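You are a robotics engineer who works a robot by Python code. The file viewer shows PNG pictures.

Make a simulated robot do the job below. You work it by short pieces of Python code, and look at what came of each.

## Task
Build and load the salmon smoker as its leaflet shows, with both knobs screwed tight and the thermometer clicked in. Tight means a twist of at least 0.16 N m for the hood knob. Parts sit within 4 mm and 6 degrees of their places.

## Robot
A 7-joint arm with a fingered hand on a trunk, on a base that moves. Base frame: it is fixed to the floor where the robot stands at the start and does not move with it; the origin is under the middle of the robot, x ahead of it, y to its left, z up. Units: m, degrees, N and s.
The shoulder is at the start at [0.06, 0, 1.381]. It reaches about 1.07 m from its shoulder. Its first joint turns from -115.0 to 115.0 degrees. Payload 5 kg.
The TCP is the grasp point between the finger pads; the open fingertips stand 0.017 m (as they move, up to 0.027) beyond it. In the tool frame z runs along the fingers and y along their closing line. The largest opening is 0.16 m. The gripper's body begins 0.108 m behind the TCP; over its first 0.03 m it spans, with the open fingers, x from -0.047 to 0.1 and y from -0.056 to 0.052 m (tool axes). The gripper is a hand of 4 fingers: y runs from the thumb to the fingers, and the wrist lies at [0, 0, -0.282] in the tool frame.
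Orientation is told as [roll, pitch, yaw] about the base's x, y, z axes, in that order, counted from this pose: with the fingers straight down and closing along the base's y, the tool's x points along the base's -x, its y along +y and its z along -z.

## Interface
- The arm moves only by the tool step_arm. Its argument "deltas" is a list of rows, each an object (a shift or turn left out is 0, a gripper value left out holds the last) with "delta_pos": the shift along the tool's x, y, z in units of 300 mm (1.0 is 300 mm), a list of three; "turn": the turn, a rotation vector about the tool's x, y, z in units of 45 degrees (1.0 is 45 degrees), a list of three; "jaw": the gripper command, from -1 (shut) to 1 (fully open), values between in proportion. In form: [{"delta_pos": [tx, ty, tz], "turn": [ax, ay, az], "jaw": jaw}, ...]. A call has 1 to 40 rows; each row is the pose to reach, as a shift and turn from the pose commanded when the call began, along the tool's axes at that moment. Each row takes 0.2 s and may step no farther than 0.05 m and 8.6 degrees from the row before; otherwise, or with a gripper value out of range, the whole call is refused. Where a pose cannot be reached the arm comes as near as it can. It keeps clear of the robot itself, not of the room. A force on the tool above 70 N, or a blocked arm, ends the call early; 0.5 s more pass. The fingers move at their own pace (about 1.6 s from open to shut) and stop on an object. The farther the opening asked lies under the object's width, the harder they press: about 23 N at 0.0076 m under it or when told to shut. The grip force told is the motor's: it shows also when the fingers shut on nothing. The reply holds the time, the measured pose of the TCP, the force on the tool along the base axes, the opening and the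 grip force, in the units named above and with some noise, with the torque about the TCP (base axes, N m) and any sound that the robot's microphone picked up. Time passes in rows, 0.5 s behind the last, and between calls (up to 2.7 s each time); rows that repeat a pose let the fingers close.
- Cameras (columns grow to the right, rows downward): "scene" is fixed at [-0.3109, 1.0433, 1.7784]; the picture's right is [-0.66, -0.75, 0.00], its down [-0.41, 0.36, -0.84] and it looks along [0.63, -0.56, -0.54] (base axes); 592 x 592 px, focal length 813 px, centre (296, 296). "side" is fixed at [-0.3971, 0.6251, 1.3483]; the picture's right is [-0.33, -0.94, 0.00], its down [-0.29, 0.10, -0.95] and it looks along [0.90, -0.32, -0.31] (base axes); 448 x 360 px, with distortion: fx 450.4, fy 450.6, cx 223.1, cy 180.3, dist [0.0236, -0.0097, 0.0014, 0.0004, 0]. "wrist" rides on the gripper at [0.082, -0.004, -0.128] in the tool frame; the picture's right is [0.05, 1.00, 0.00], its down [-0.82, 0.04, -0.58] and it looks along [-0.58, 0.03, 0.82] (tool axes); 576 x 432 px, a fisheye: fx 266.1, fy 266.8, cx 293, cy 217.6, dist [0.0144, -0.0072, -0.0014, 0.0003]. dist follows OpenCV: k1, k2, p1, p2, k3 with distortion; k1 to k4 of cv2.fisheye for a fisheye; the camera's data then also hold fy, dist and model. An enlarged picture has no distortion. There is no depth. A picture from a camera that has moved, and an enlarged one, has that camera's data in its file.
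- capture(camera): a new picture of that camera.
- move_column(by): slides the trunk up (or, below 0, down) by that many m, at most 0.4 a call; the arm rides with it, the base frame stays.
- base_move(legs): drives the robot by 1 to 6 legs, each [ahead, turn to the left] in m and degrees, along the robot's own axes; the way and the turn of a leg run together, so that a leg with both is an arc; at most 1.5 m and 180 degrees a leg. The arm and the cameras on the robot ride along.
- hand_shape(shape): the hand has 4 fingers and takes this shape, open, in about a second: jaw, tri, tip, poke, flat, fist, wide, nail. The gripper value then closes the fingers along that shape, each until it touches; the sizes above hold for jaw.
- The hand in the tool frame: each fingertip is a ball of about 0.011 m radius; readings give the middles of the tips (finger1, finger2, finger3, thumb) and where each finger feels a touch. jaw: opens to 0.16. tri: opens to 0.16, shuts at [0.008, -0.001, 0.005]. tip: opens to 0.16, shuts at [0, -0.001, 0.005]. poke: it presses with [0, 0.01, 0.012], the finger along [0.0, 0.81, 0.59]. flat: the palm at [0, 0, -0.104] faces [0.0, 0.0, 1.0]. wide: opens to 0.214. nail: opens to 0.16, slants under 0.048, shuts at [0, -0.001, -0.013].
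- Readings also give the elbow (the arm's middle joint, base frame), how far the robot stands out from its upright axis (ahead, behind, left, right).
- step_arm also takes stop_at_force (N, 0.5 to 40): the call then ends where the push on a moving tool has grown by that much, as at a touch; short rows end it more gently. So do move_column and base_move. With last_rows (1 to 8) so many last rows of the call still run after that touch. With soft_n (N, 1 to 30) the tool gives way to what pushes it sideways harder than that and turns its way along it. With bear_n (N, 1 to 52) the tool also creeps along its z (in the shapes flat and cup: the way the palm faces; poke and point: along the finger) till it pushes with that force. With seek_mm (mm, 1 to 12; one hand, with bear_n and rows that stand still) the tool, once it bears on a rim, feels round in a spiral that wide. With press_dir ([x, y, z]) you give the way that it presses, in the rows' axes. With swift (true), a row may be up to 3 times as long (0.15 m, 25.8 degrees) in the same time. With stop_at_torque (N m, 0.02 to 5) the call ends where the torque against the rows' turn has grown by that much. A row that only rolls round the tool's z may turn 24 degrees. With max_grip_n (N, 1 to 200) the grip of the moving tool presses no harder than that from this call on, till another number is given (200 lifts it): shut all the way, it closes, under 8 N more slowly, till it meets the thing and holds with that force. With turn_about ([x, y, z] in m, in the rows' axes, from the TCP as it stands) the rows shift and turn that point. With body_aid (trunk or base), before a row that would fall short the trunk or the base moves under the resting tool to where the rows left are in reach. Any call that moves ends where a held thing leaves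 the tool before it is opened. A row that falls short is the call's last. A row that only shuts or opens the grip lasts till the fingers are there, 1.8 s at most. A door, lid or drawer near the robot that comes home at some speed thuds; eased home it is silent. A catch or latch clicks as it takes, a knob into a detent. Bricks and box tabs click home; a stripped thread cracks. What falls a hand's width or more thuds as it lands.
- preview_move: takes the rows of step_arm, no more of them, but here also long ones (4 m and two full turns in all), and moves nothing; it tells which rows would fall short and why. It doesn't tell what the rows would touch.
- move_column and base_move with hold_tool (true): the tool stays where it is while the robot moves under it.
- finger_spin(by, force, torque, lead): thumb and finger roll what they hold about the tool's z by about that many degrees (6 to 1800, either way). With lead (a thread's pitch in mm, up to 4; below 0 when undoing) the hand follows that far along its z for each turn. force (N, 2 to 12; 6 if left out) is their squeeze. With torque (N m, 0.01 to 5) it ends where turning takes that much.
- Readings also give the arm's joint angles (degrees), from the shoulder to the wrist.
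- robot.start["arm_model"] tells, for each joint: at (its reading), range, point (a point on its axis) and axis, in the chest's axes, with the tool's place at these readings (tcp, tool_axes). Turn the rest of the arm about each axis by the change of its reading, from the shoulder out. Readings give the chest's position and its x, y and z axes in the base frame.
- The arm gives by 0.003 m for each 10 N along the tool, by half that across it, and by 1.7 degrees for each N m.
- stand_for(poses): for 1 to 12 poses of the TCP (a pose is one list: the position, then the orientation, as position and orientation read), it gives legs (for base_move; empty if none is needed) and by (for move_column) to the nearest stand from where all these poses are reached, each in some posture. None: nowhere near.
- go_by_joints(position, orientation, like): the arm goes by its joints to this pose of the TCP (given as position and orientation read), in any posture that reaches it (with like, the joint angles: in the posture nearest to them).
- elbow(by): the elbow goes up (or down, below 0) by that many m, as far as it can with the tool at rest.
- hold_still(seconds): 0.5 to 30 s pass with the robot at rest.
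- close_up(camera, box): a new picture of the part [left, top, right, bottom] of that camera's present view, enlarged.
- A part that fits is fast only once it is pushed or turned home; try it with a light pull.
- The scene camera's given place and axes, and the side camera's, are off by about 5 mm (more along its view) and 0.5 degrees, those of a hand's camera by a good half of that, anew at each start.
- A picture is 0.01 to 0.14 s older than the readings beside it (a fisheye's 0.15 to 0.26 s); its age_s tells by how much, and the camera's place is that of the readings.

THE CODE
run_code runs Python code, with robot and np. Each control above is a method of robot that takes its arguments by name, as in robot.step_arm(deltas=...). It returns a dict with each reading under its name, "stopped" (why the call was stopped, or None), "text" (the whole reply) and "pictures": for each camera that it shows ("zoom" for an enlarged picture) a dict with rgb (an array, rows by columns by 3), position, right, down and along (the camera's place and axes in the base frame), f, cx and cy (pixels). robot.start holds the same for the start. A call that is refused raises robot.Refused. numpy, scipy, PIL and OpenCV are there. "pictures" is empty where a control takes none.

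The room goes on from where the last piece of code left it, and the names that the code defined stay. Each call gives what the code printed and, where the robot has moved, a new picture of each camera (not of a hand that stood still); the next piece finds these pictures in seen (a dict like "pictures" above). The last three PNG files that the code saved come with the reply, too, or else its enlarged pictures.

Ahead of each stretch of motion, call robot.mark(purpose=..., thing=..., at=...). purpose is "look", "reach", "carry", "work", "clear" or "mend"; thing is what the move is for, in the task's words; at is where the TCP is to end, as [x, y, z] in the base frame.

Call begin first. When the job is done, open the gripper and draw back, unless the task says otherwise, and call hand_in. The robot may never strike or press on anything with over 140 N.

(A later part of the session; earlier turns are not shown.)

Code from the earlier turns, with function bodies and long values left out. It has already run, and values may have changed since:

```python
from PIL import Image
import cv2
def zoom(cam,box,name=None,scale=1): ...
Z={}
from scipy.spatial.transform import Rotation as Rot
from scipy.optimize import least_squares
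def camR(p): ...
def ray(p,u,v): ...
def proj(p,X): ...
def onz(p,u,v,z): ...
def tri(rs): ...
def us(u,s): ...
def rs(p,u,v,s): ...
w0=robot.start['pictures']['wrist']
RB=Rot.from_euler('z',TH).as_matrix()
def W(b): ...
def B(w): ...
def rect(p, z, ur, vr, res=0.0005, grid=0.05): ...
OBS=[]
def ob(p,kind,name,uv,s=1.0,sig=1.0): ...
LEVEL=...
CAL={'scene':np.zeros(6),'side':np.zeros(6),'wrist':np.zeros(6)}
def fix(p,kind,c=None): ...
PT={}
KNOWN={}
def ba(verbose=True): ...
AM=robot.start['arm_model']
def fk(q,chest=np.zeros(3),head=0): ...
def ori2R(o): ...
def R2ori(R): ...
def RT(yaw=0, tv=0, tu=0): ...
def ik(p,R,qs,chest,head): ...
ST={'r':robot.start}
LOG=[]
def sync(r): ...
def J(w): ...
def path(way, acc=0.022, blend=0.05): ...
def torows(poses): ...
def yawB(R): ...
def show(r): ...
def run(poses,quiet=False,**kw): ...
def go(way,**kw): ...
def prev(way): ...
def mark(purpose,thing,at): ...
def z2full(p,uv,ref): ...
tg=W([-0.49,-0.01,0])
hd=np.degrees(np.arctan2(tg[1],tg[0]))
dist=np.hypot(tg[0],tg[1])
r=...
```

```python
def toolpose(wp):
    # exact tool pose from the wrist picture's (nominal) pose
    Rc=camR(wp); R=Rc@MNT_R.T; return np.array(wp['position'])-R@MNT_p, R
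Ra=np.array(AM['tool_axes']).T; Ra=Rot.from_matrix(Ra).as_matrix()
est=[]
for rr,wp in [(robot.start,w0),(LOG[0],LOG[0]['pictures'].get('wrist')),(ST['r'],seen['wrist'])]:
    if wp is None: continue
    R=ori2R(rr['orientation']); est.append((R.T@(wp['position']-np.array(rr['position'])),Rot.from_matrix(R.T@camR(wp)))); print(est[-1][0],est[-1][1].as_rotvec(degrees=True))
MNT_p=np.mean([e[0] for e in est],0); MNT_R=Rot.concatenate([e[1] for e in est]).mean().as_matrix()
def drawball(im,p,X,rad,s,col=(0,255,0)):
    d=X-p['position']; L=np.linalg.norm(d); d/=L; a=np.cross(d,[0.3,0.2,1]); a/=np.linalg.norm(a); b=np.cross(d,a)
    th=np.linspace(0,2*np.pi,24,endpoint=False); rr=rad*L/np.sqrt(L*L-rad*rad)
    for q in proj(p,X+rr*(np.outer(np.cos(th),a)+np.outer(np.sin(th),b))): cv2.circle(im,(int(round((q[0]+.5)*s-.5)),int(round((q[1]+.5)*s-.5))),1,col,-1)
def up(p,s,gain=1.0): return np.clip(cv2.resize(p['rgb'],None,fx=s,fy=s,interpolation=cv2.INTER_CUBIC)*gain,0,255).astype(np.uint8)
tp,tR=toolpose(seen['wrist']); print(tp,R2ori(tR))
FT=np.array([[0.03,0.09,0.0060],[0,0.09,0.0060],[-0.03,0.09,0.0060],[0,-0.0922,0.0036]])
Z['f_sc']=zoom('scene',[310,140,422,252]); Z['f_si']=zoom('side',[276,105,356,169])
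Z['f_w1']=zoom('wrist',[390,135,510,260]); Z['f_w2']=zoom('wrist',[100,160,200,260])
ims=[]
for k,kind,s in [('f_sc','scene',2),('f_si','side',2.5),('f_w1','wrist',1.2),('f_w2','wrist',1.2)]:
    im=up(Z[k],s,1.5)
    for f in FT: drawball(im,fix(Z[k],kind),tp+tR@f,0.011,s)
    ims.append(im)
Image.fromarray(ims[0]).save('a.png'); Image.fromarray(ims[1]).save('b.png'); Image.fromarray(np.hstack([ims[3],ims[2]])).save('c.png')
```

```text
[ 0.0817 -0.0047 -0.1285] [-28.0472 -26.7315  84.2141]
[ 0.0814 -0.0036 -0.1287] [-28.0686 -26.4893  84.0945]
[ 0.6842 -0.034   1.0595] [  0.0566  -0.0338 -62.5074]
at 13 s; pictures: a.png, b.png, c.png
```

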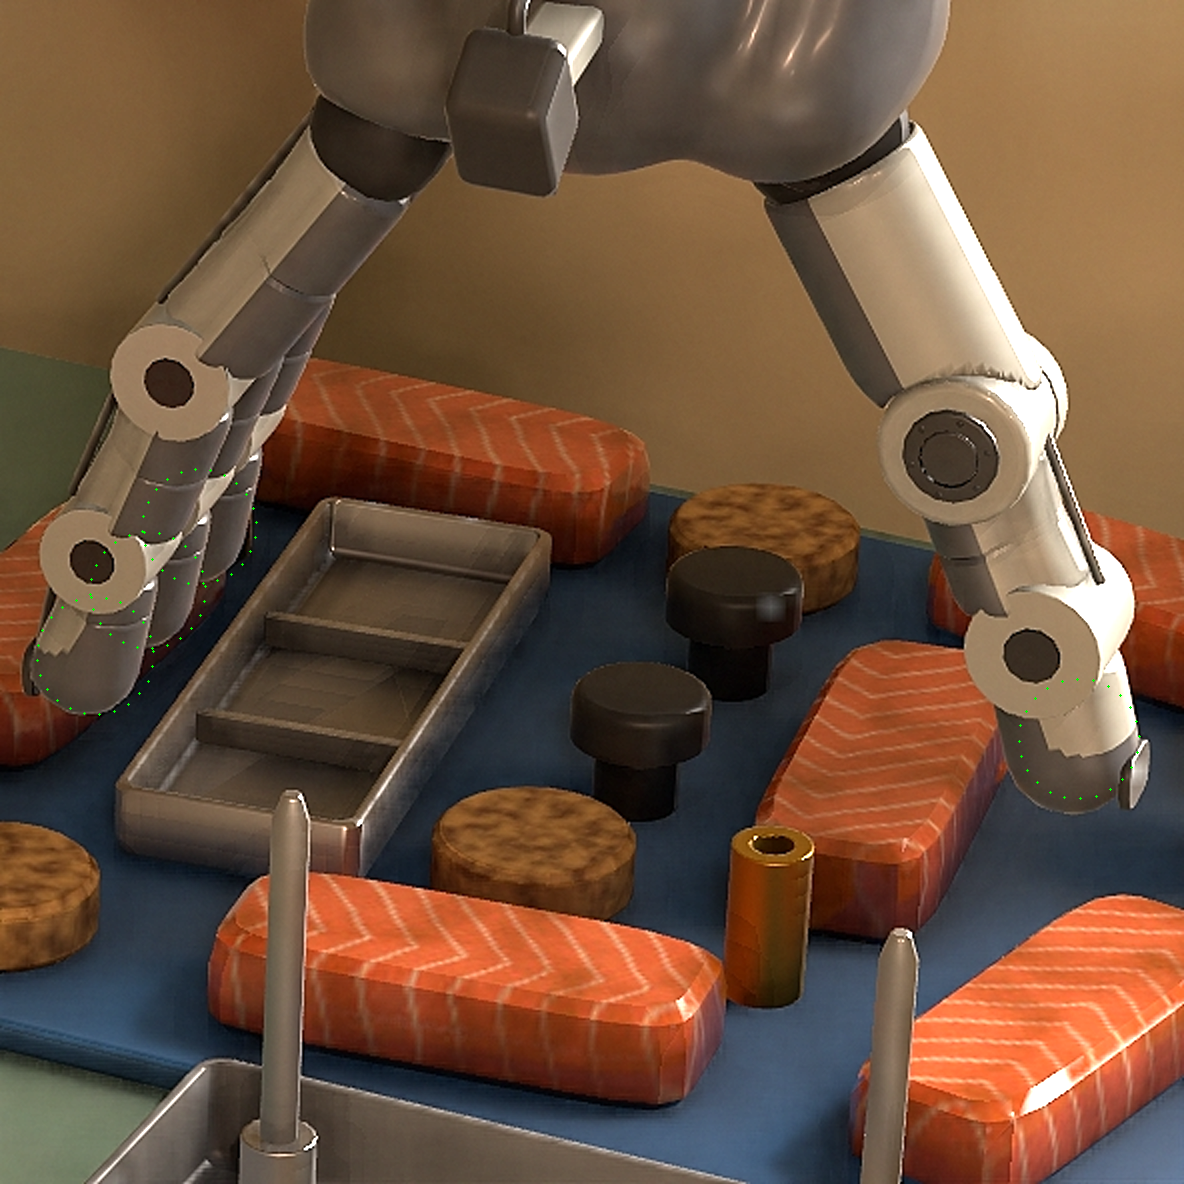

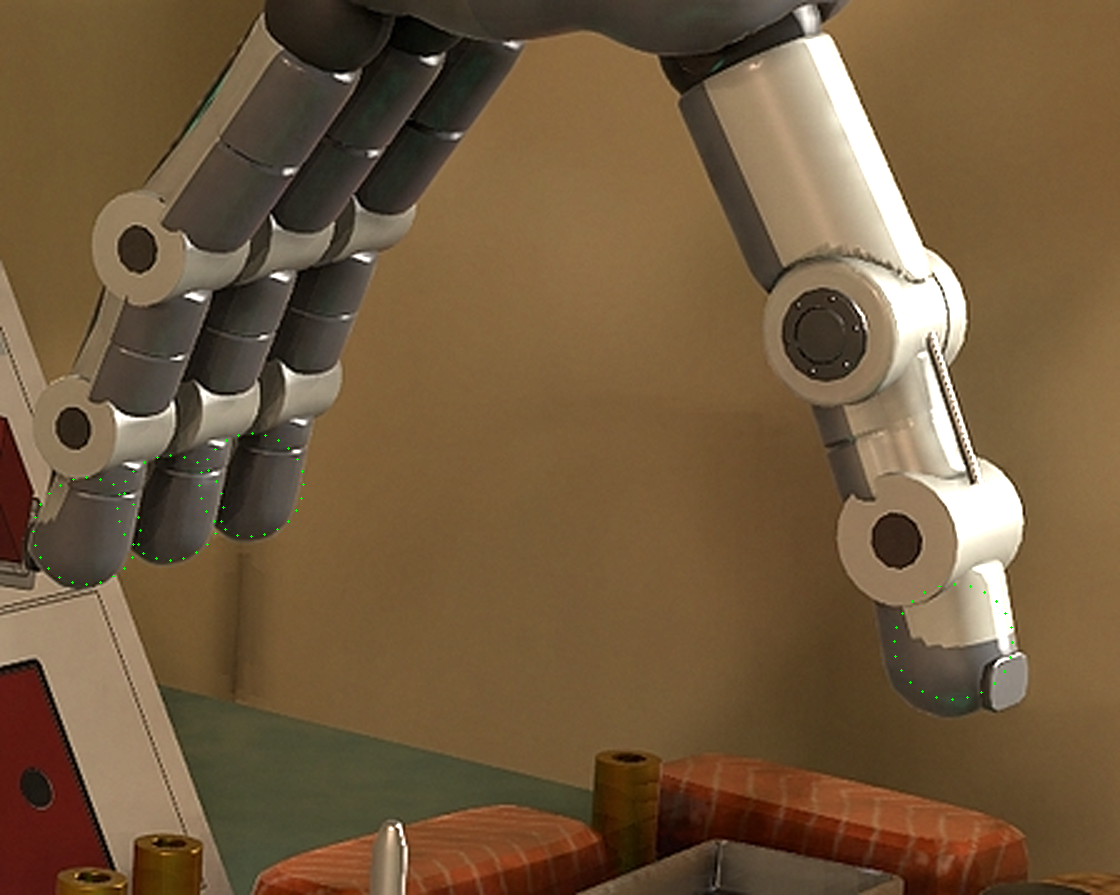

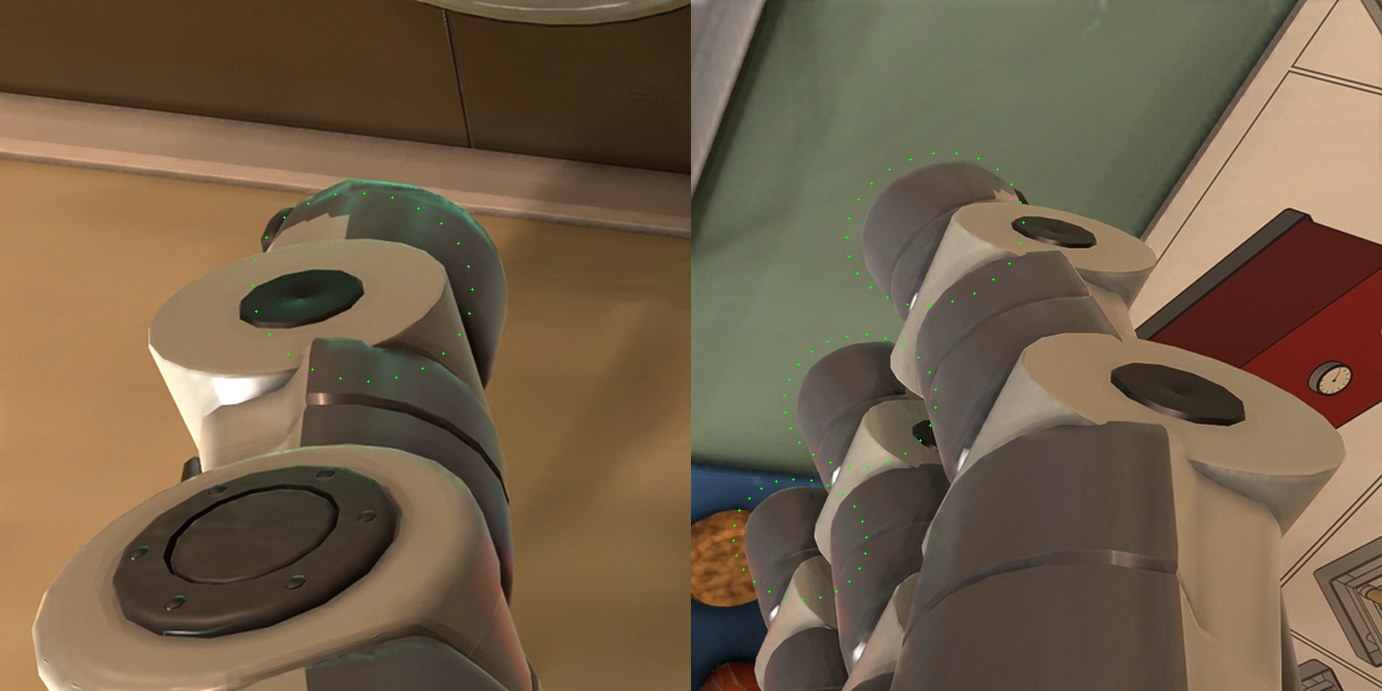

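```python
SIL=[]
def sil(p,kind,X,which,uvs,s,off=0,sig=0.0004):
    for u,v in uvs: SIL.append((p,kind,X,which,us(u-off,s),us(v,s),sig))
FW=[tp+tR@f for f in FT]
sil(Z['f_w1'],'wrist',FW[0],0,[(863,232),(880,190),(915,169),(955,162),(990,172),(875,275)],1.2,691)
sil(Z['f_w1'],'wrist',FW[1],0,[(797,405),(812,370),(850,346),(880,341),(805,440)],1.2,691)
sil(Z['f_w1'],'wrist',FW[2],0,[(746,535),(760,502),(790,489)],1.2,691)
sil(Z['f_w2'],'wrist',FW[3],1,[(507,290),(497,250),(465,210),(420,188),(380,181)],1.2)
sil(Z['f_sc'],'scene',FW[0],0,[(89,714),(120,703),(138,680),(55,703)],2)
sil(Z['f_sc'],'scene',FW[3],1,[(1072,813),(1030,798),(1010,770),(1105,806)],2)
sil(Z['f_si'],'side',FW[0],0,[(81,588),(115,574),(130,547),(45,571),(31,545)],2.5)
sil(Z['f_si'],'side',FW[2],0,[(254,541),(288,526),(301,500),(222,526)],2.5)
sil(Z['f_si'],'side',FW[3],1,[(948,717),(905,699),(887,665),(978,711)],2.5)
RAD=np.array([0.010,0.0122])
def ba(verbose=True):
    global RAD
    names=sorted({o[2] for o in OBS if o[2] not in KNOWN})
    names=[n for n in names if sum(o[2]==n for o in OBS)>1]
    for n in names:
        if n not in PT: PT[n]=tri([ray(fix(o[0],o[1]),o[3],o[4]) for o in OBS if o[2]==n])[0]
    idx={n:i for i,n in enumerate(names)}
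    groups={}
    for o in OBS:
        if o[2] in idx or o[2] in KNOWN: groups.setdefault(id(o[0]),[]).append(o)
    kinds=['scene','side','wrist']
    SS=[(kinds.index(s[1]),camR(s[0]).T@ray(s[0],s[4],s[5])[1],camR(s[0]).T@(s[2]-s[0]['position']),s[3],s[6]) for s in SIL]
    def res(x,det=False):
        X=x[20:].reshape(-1,3); out=[]; D=[]
        for g in groups.values():
            k=kinds.index(g[0][1]); q=fix(g[0][0],g[0][1],x[6*k:6*k+6])
            e=proj(q,[X[idx[o[2]]] if o[2] in idx else KNOWN[o[2]] for o in g])-np.array([[o[3],o[4]] for o in g])
            out.append((e/np.array([[o[5]] for o in g])).ravel()); D+=[(o[1],o[2],ee) for o,ee in zip(g,e)]
        Rk=[Rot.from_rotvec(x[6*k+3:6*k+6]).as_matrix() for k in range(3)]
        se=np.array([(np.linalg.norm(np.cross(c-x[6*k:6*k+3],Rk[k]@d))-x[18+w])/sg for k,d,c,w,sg in SS]); out.append(se)
        out.append((x[18:20]-[0.010,0.012])/0.0005)
        for k in range(3):
            s=np.array([.005,.005,.008,.009,.009,.009])*(0.55 if k==2 else 1); out.append(x[6*k:6*k+6]/s)
        for g in LEVEL:
            z=np.array([X[idx[n],2] for n in g if n in idx])
            if len(z)>1: out.append((z-z.mean())/0.0003)
        return (D,se) if det else np.concatenate(out)
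    x0=np.concatenate([CAL[k] for k in kinds]+[RAD]+[PT[n] for n in names])
    r=least_squares(res,x0,loss='soft_l1',f_scale=2.0,x_scale=0.001,max_nfev=25)
    for i,k in enumerate(kinds): CAL[k]=r.x[6*i:6*i+6]
    RAD=r.x[18:20]
    for n in names: PT[n]=r.x[20:].reshape(-1,3)[idx[n]]
    D,se=res(r.x,True)
    if verbose:
        print({k:(np.round(v[:3]*1000,1),np.round(np.degrees(v[3:]),2)) for k,v in CAL.items()},RAD)
        print('rms',np.sqrt(np.mean([e@e for _,_,e in D])),[(a,b,np.round(e,1)) for a,b,e in D if np.linalg.norm(e)>2.5],'sil',np.sqrt(np.mean(se**2)))
    return D
ba()
def listp(pre):
    for n in PT:
        if n[:2] in pre: print(n,B(PT[n]))
listp(('ti','fr','sp','pk','kn','th','ct','ri','ma','sh','bo'))
```

```text
{'scene': (array([ 7.5, -3.9,  9.5]), array([-0.2 ,  0.1 , -0.32])), 'side': (array([ 4.1, -3.2,  2.1]), array([ 0.23, -0.04, -0.25])), 'wrist': (array([-1.2, -0.6, -0.9]), array([-0.05,  0.16,  0.35]))} [0.0103 0.0126]
rms 0.6333418636938601 [] sil 0.8678213877336038
boardNL [-0.1272  0.7139  0.8681]
botNL [-0.1178  0.1609  0.8627]
ctFL [ 0.1419 -0.2152  0.8849]
ctFR [ 0.1585 -0.3727  0.885 ]
ctNL [ 0.0868 -0.2221  0.885 ]
ctNR [ 0.1046 -0.3801  0.8851]
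frFL [0.0114 0.1114 0.8682]
frFR [ 0.0102 -0.0582  0.8682]
frNL [-0.0545  0.1115  0.8683]
frNR [-0.0555 -0.0588  0.8684]
kn1 [ 0.0461 -0.2903  0.8956]
kn2 [ 0.0488 -0.3562  0.8956]
matNL [-0.1327 -0.1313  0.8673]
pk1 [ 0.1504 -0.1692  0.8834]
pk2 [ 0.0506 -0.2388  0.8833]
pk3 [ 0.0614 -0.4111  0.8833]
rimFL [0.0714 0.1602 0.8873]
rimNL [-0.1163  0.1606  0.8874]
rimNR [-0.117  -0.1036  0.8874]
shB [ 0.2057 -0.4701  1.2289]
shT [ 0.2049 -0.4674  1.2573]
sp1 [ 0.2058 -0.1696  0.9035]
sp2 [ 0.2143 -0.2091  0.9035]
sp3 [ 0.1865 -0.3691  0.9035]
sp4 [-0.0116 -0.221   0.9035]
th [-0.0935 -0.3272  0.9064]
tipFL [0.0437 0.1328 0.9692]
tipFR [ 0.0425 -0.0781  0.9693]
tipNL [-0.0879  0.1332  0.9693]
tipNR [-0.0889 -0.0775  0.9694]
at 13 s; pictures: none, as the robot has not moved
```

```python
ST['p'],ST['R']=toolpose(seen['wrist'])
ct=np.mean([B(PT[k]) for k in ('ctFL','ctFR','ctNL','ctNR')],0); print(ct)
mark('reach','chip tray',W([ct[0],ct[1],0.885]))
way=[dict(p=W([0.115,-0.28,1.01]),R=RT(-83.7),jaw=J(0.066),b=0.07),dict(p=W([ct[0],ct[1],0.935]))]
r=go(way); print(r['fingertips'])
```

```text
[ 0.123  -0.2975  0.885 ]
t 15.3 B [ 0.1213 -0.2981  0.9359] yaw -83.5 z [-0.004  0.001 -1.   ] F [-0.7, 0.3, 0.3] T [0.0, 0.0, 0.0] w 0.0662 gf 0.1 stop None
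   q [47.7, 51.8, 32.3, 85.7, -48.6, 61.1, -29.3] elb [-0.2  -0.24  1.43] chestz 1.2206 ["joints allow a turn about the tool's z of: [300.0, -150.0]"]
[[0.0296, 0.0426, 0.0063], [-0.0007, 0.0436, 0.0063], [-0.0295, 0.0436, 0.0065], [-0.0002, -0.0463, 0.0048]]
at 15 s; pictures: scene, wrist, side
```

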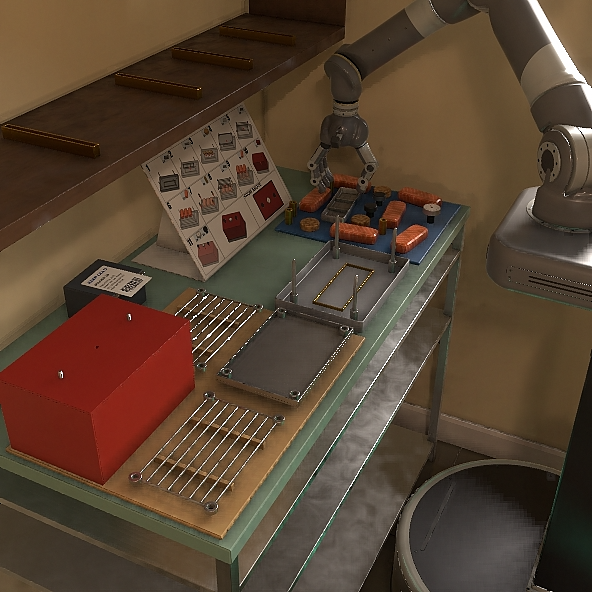

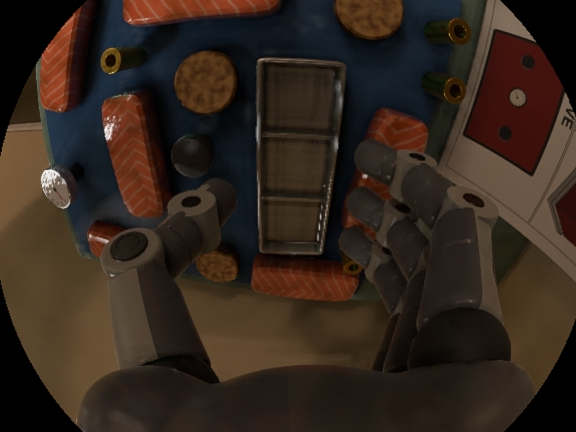

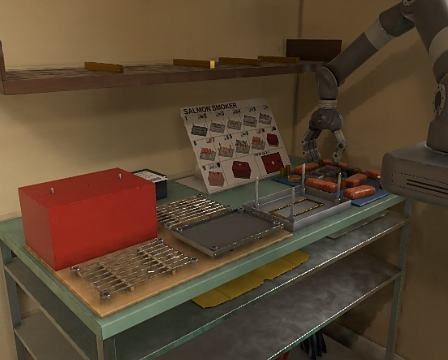

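```python
Z['w2a']=zoom('wrist',[170,40,430,300],'a.png',2)
Z['w2b']=zoom('wrist',[100,0,400,200],'b.png',2)
Z['c2']=zoom('scene',[290,130,400,240],'c.png',1.6)
```

```text
at 15 s; pictures: a.png, b.png, c.png
```

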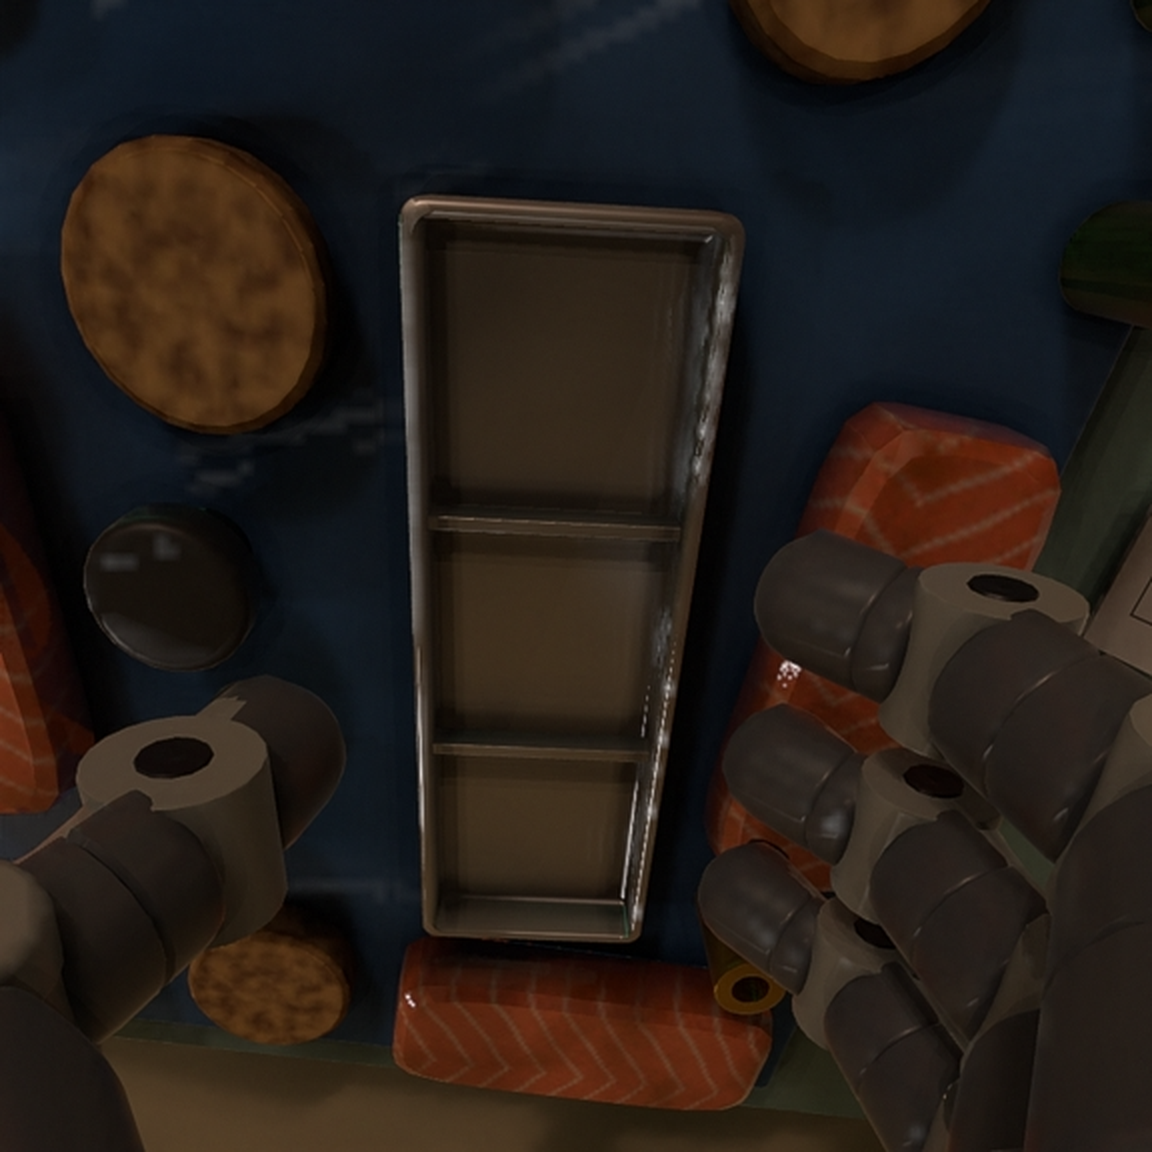

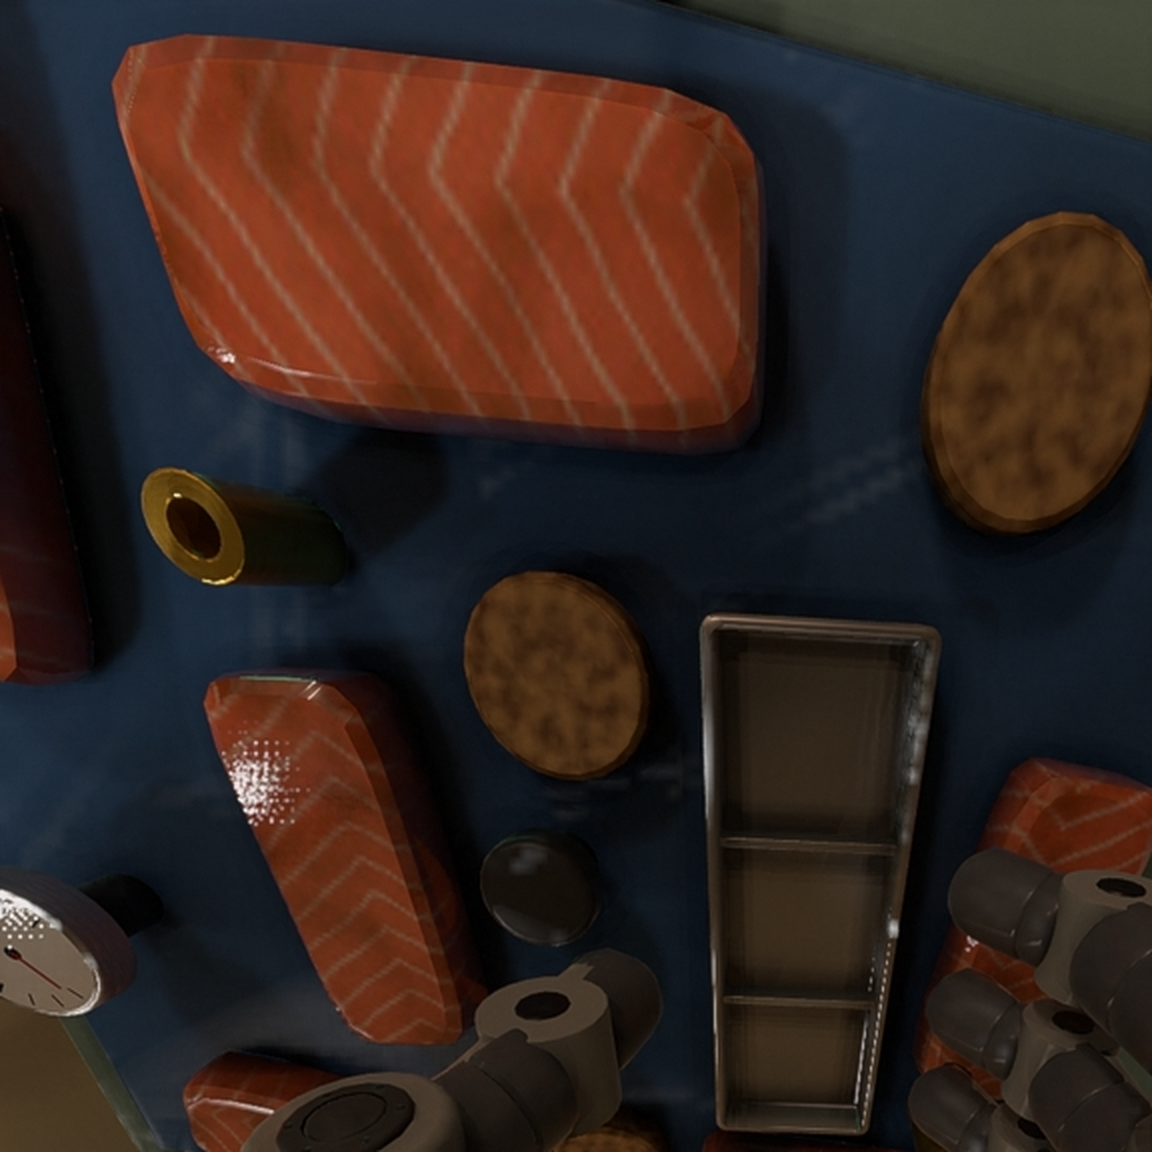

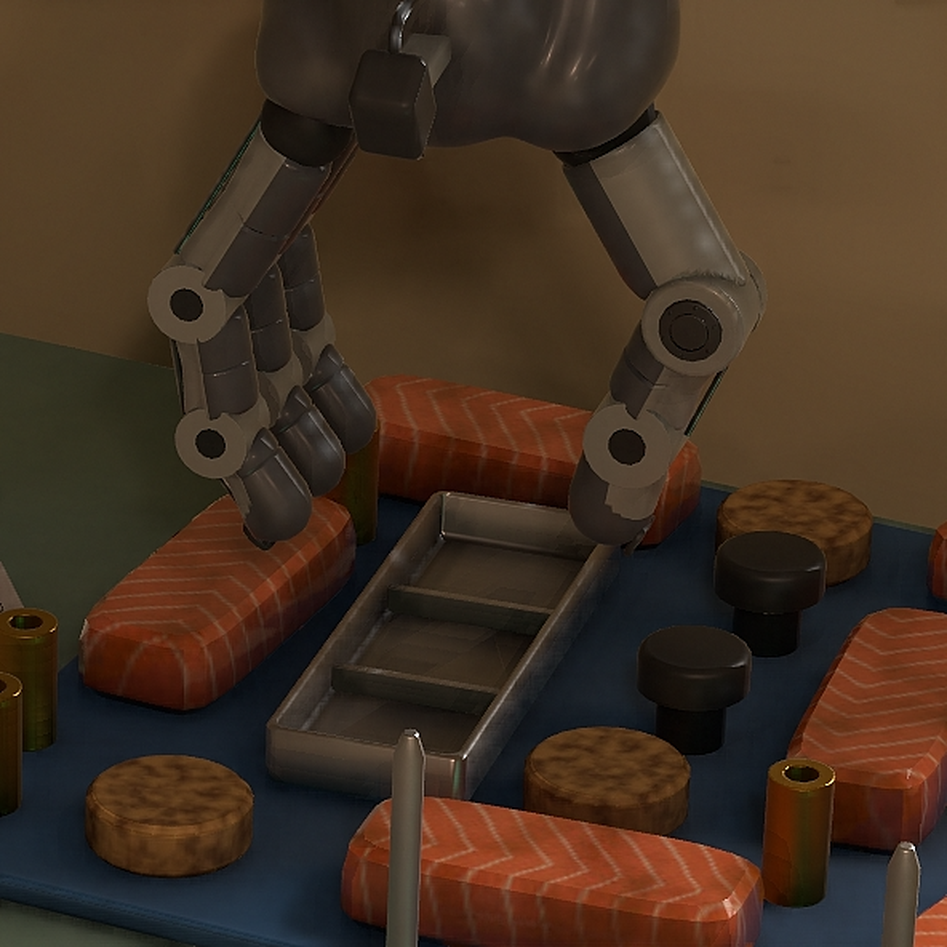

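```python
Z['w2']=seen['wrist']
Z['w2c']=zoom('wrist',[400,0,500,120])
for k,uv in {'sp3':(749,988),'pk3':(266,989)}.items(): ob(Z['w2a'],'wrist',k,uv,2,1.0)
for k,uv in {'sp4':(192,526),'th':(12,954)}.items(): ob(Z['w2b'],'wrist',k,uv,2,0.8)
for k,uv in {'th':(56,187),'sp4':(110.3,60.5)}.items(): pass
ba(); listp(('ti','fr','sp','pk','kn','th','ct'))
a=rect(fix(Z['w2a'],'wrist'),PT['ctFL'][2],(0.02,0.24),(-0.44,-0.16),0.00025,0.02)
Image.fromarray(np.clip(a*1.6,0,255).astype(np.uint8)).save('a.png')
Image.fromarray(up(Z['w2c'],1.5,1.8)).save('b.png')
```

```text
{'scene': (array([2.4, 0. , 9. ]), array([-0.06,  0.26, -0.2 ])), 'side': (array([-1.9, -1.4,  1.9]), array([ 0.3 ,  0.22, -0.22])), 'wrist': (array([-0.8, -1.4, -0.8]), array([-0.27,  0.07,  0.53]))} [0.0102 0.0128]
rms 0.6346164756350794 [] sil 1.029202499035141
ctFL [ 0.1421 -0.2177  0.8846]
ctFR [ 0.1585 -0.3763  0.8847]
ctNL [ 0.0869 -0.2244  0.8847]
ctNR [ 0.1045 -0.3835  0.8848]
frFL [0.0122 0.1106 0.8676]
frFR [ 0.0105 -0.0593  0.8677]
frNL [-0.0538  0.1109  0.8677]
frNR [-0.0554 -0.0596  0.8679]
kn1 [ 0.0459 -0.2928  0.8954]
kn2 [ 0.0485 -0.3591  0.8953]
pk1 [ 0.1507 -0.1715  0.8832]
pk2 [ 0.0505 -0.2408  0.8831]
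pk3 [ 0.061  -0.4145  0.8831]
sp1 [ 0.2064 -0.1725  0.9031]
sp2 [ 0.2148 -0.2123  0.9031]
sp3 [ 0.187  -0.3736  0.903 ]
sp4 [-0.0118 -0.2228  0.9031]
th [-0.0944 -0.3288  0.9064]
tipFL [0.0444 0.1323 0.9688]
tipFR [ 0.0426 -0.0791  0.9691]
tipNL [-0.0872  0.1331  0.9689]
tipNR [-0.089  -0.0778  0.9691]
at 15 s; pictures: a.png, b.png
```

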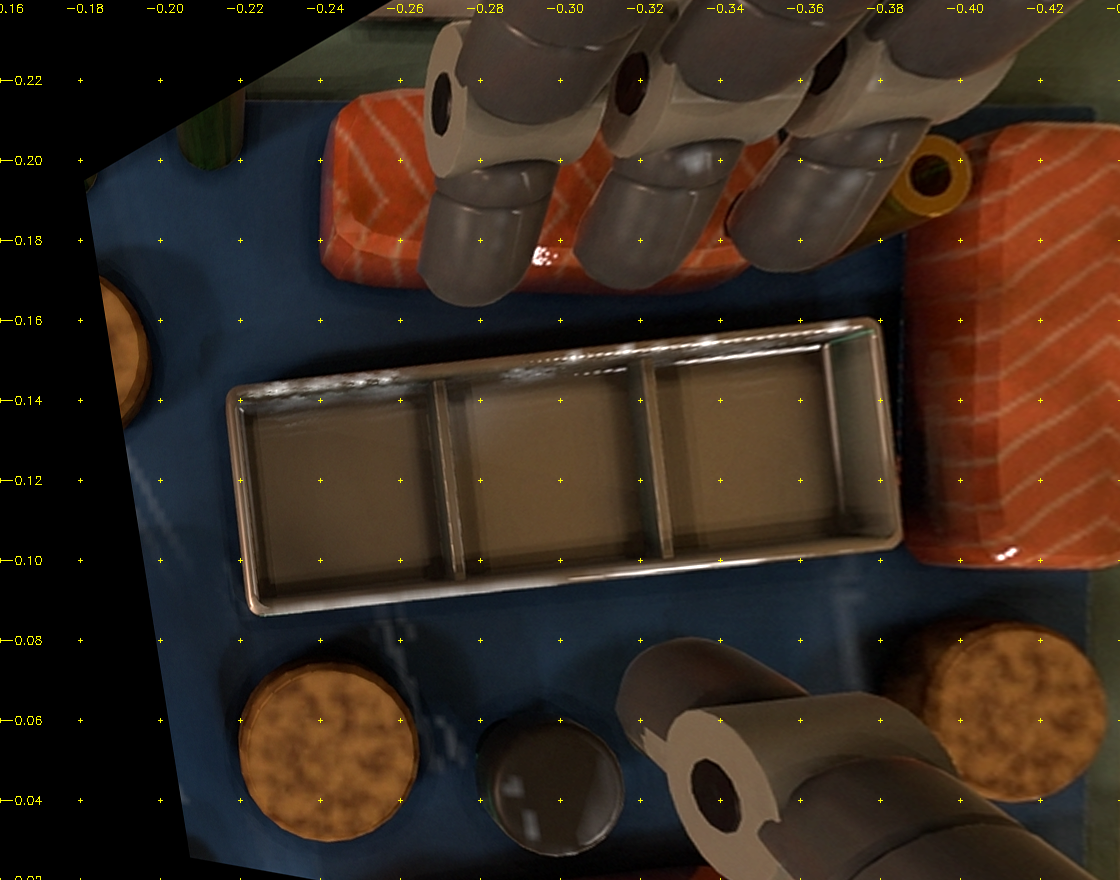

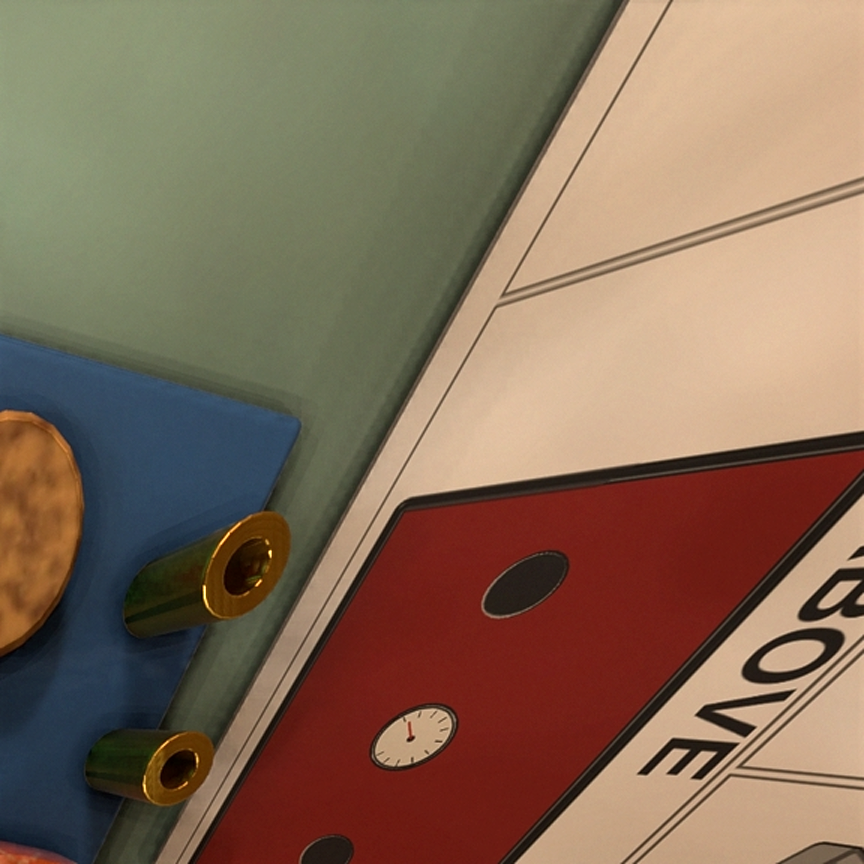

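```python
def shape(s):
    r=robot.hand_shape(shape=s); ST['jaw']=1.0; ST['r']=r; LOG.append(r); print(r['stopped'],r['grip_width'],r['fingertips']); return r
ctc=np.array([0.1233,-0.3008]); cty=6.15
e_s=np.array([-np.sin(np.radians(cty)),np.cos(np.radians(cty))]); e_w=np.array([e_s[1],-e_s[0]])
g=ctc+0.034*e_s; print(g)
mark('reach','chip tray',W([*g,0.888]))
shape('tri')
ps=path([dict(p=W([*g,0.915]),R=RT(cty-90),jaw=J(0.063),v=0.008)])
ps=[(p,R,J(0.063)) for p,R,j in ps]
r=run(ps); print(r['fingertips'])
```

```text
[ 0.1197 -0.267 ]
None 0.1595 [[0.0302, 0.0874, 0.0073], [-0.0001, 0.0885, 0.007], [-0.0298, 0.1172, -0.0075], [0.0005, -0.0905, 0.0062]]
t 17.7 B [ 0.1172 -0.2674  0.9164] yaw -83.5 z [-0.003 -0.    -1.   ] F [0.7, 0.4, 0.2] T [-0.01, 0.01, 0.03] w 0.0823 gf 0.1 stop None
   q [45.8, 51.6, 31.7, 89.7, -48.5, 56.7, -24.0] elb [-0.19 -0.23  1.44] chestz 1.2206 ["joints allow a turn about the tool's z of: [290.0, -150.0]"]
[[0.0301, 0.046, 0.0059], [-0.0009, 0.0463, 0.0064], [-0.0305, 0.1236, -0.0151], [0.0, -0.0585, 0.0038]]
at 18 s; pictures: scene, wrist, side
```

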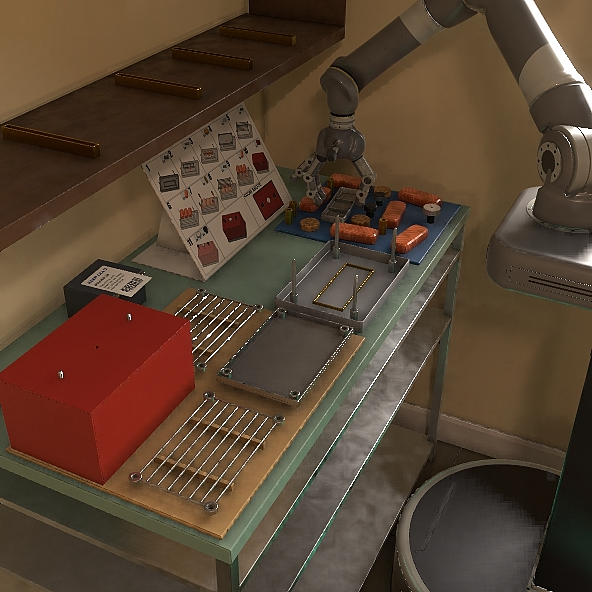

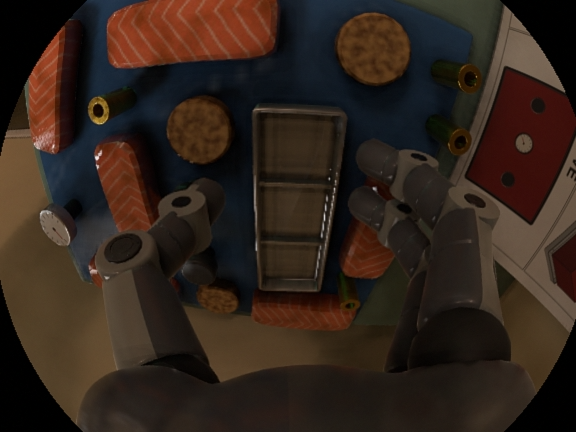

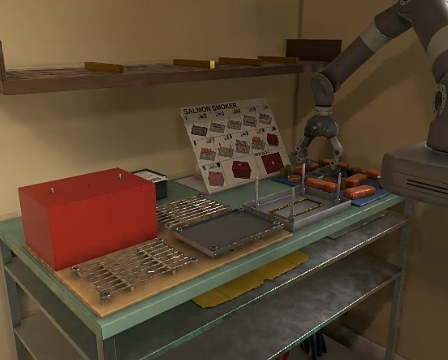

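```python
def wcap():
    p=robot.capture(camera='wrist')['pictures']['wrist']; return p
def here(pr=True):
    p=wcap(); tp,tR=toolpose(p)
    if pr: print('actual B',B(tp),'yaw %.2f'%yawB(tR),'z',RB.T@tR[:,2],' cmd',B(ST['p']))
    return tp,tR,p
tp,tR,wp=here()
print(B(toolpose(seen['wrist'])[0]),B(toolpose(Z['w2'])[0]))
Z['w3a']=zoom('wrist',[160,70,420,330])
a=rect(fix(Z['w3a'],'wrist'),PT['ctFL'][2],(0.02,0.24),(-0.44,-0.16),0.00025,0.02)
Image.fromarray(np.clip(a*1.6,0,255).astype(np.uint8)).save('a.png')
Z['c3']=zoom('scene',[285,140,383,238],'b.png',1.6)
```

```text
actual B [ 0.1178 -0.2671  0.916 ] yaw -83.57 z [-0.0026 -0.0001 -1.    ]  cmd [ 0.1197 -0.267   0.915 ]
[ 0.1178 -0.2671  0.916 ] [ 0.1212 -0.2977  0.936 ]
at 18 s; pictures: a.png, b.png
```

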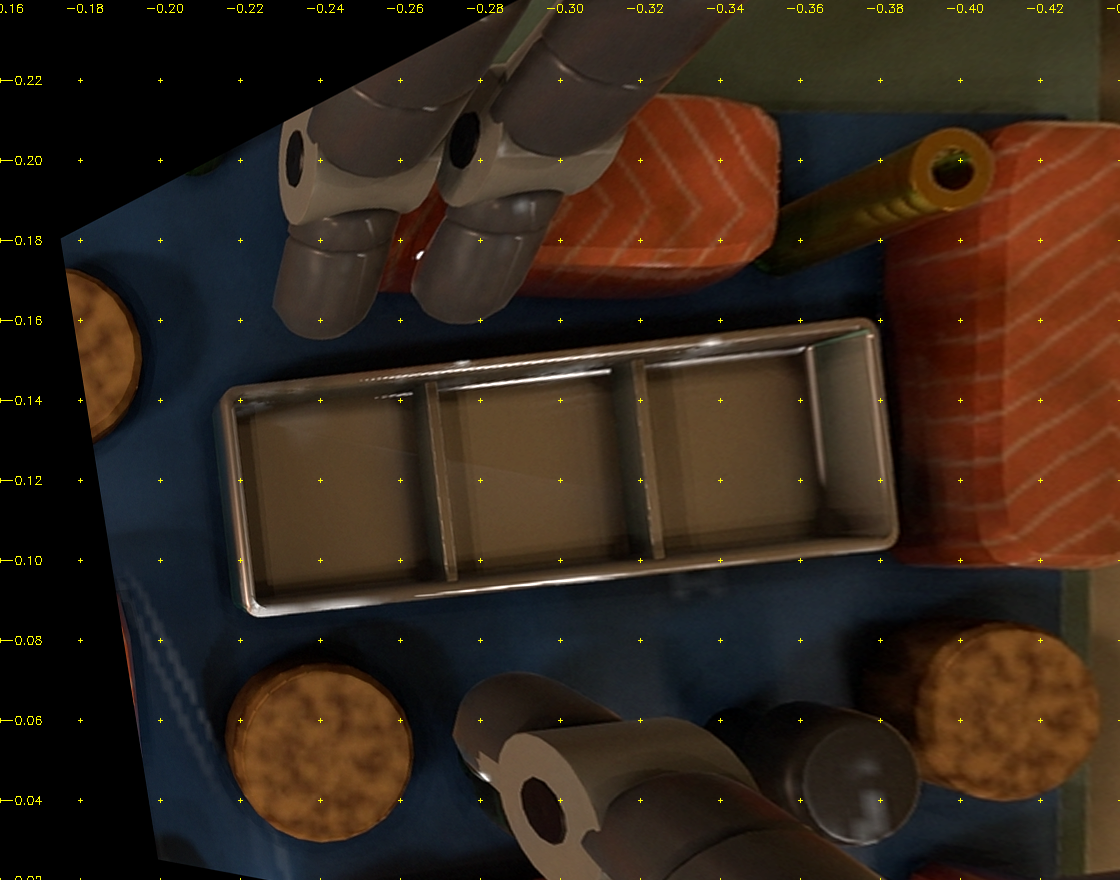

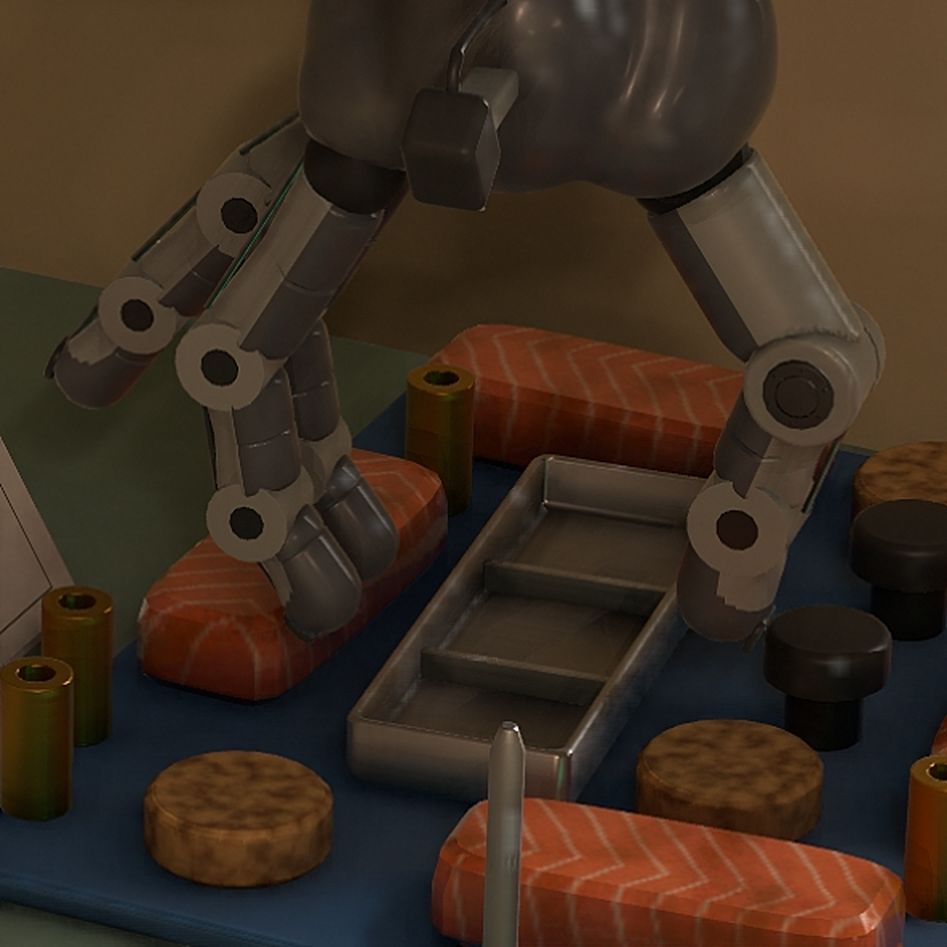

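```python
def resync(pr=False):
    tp,tR,p=here(pr); ST['p'],ST['R']=tp,tR; return tp,tR,p
def grip(w,**kw):
    return run([(ST['p'],ST['R'],J(w))],**kw)
resync()
g=np.array([0.1197,-0.2665])
r=go([dict(p=W([*g,0.905]),R=RT(cty-90),v=0.006,b=0.003),dict(p=W([*g,0.8868]),v=0.006)],stop_at_force=5); print(r['fingertips'])
if not r['stopped']:
    r=grip(0.0,max_grip_n=12); print(r['fingertips'])
```

```text
t 20.0 B [ 0.1204 -0.2665  0.8878] yaw -84.2 z [-0.002  0.002 -1.   ] F [-0.7, -0.9, 1.8] T [0.04, -0.09, -0.02] w 0.0631 gf 0.1 stop stopped in row 5: the force on the tool changed by as much as was asked; the commanded pose now lies on the row's line, as far along as the tool got
   q [45.4, 54.9, 31.5, 88.7, -50.3, 54.6, -21.3] elb [-0.18 -0.24  1.42] chestz 1.2213 ['touch: [-, [-0.0013, 0.063, -0.0035], -, -]', "joints allow a turn about the tool's z of: [280.0, -160.0]", "stopped in row 5: the force on the tool changed by as much as was asked; the commanded pose now lies on the row's line, as far along as the tool got"]
[[0.0298, 0.0411, 0.0064], [0.0002, 0.0426, 0.0075], [-0.0301, 0.1231, -0.0132], [-0.0004, -0.0441, 0.004]]
at 20 s; pictures: scene, wrist, side
```

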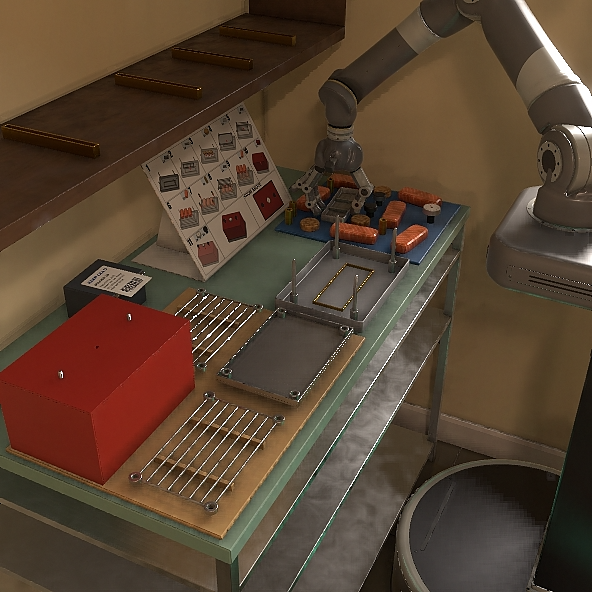

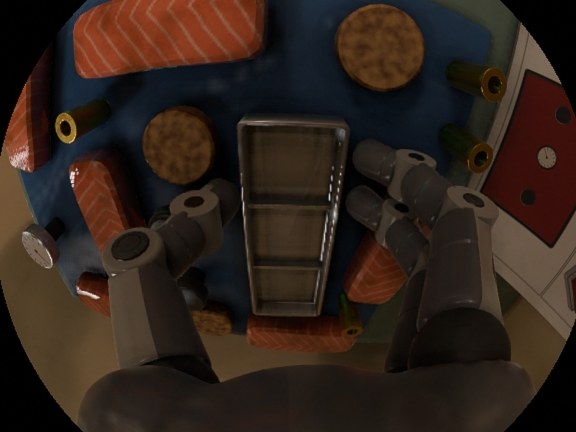

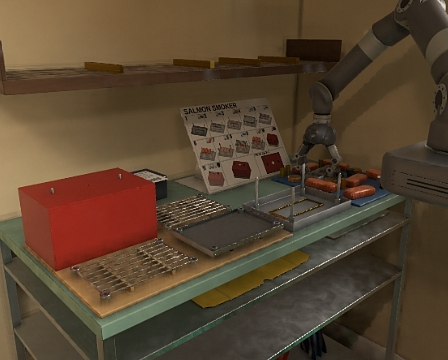

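```python
resync()
r=grip(0.0,max_grip_n=14); print(r['fingertips'])
Z['c4']=zoom('scene',[285,140,383,238],'b.png',1.6)
Z['w4']=zoom('wrist',[170,90,420,340],'a.png',1.6)
```

```text
t 21.3 B [ 0.1218 -0.2658  0.888 ] yaw -84.2 z [-0.     0.002 -1.   ] F [0.2, -1.4, 0.8] T [-0.01, -0.02, -0.04] w 0.0523 gf 13.9 stop None
   q [45.3, 55.0, 31.4, 88.8, -50.3, 54.4, -21.1] elb [-0.19 -0.24  1.42] chestz 1.2213 ['mean force: [-0.1, 0.14, 0.7]', 'touch: [[0.0294, 0.0287, 0.0058], [0.0001, 0.0293, 0.0059], -, [0.0004, -0.0295, 0.0033]]', "joints allow a turn about the tool's z of: [280.0, -160.0]"]
[[0.0298, 0.0367, 0.0055], [-0.0003, 0.037, 0.0059], [-0.0305, 0.1114, -0.0039], [0.0002, -0.0393, 0.0031]]
at 21 s; pictures: scene, wrist, side, b.png, a.png
```

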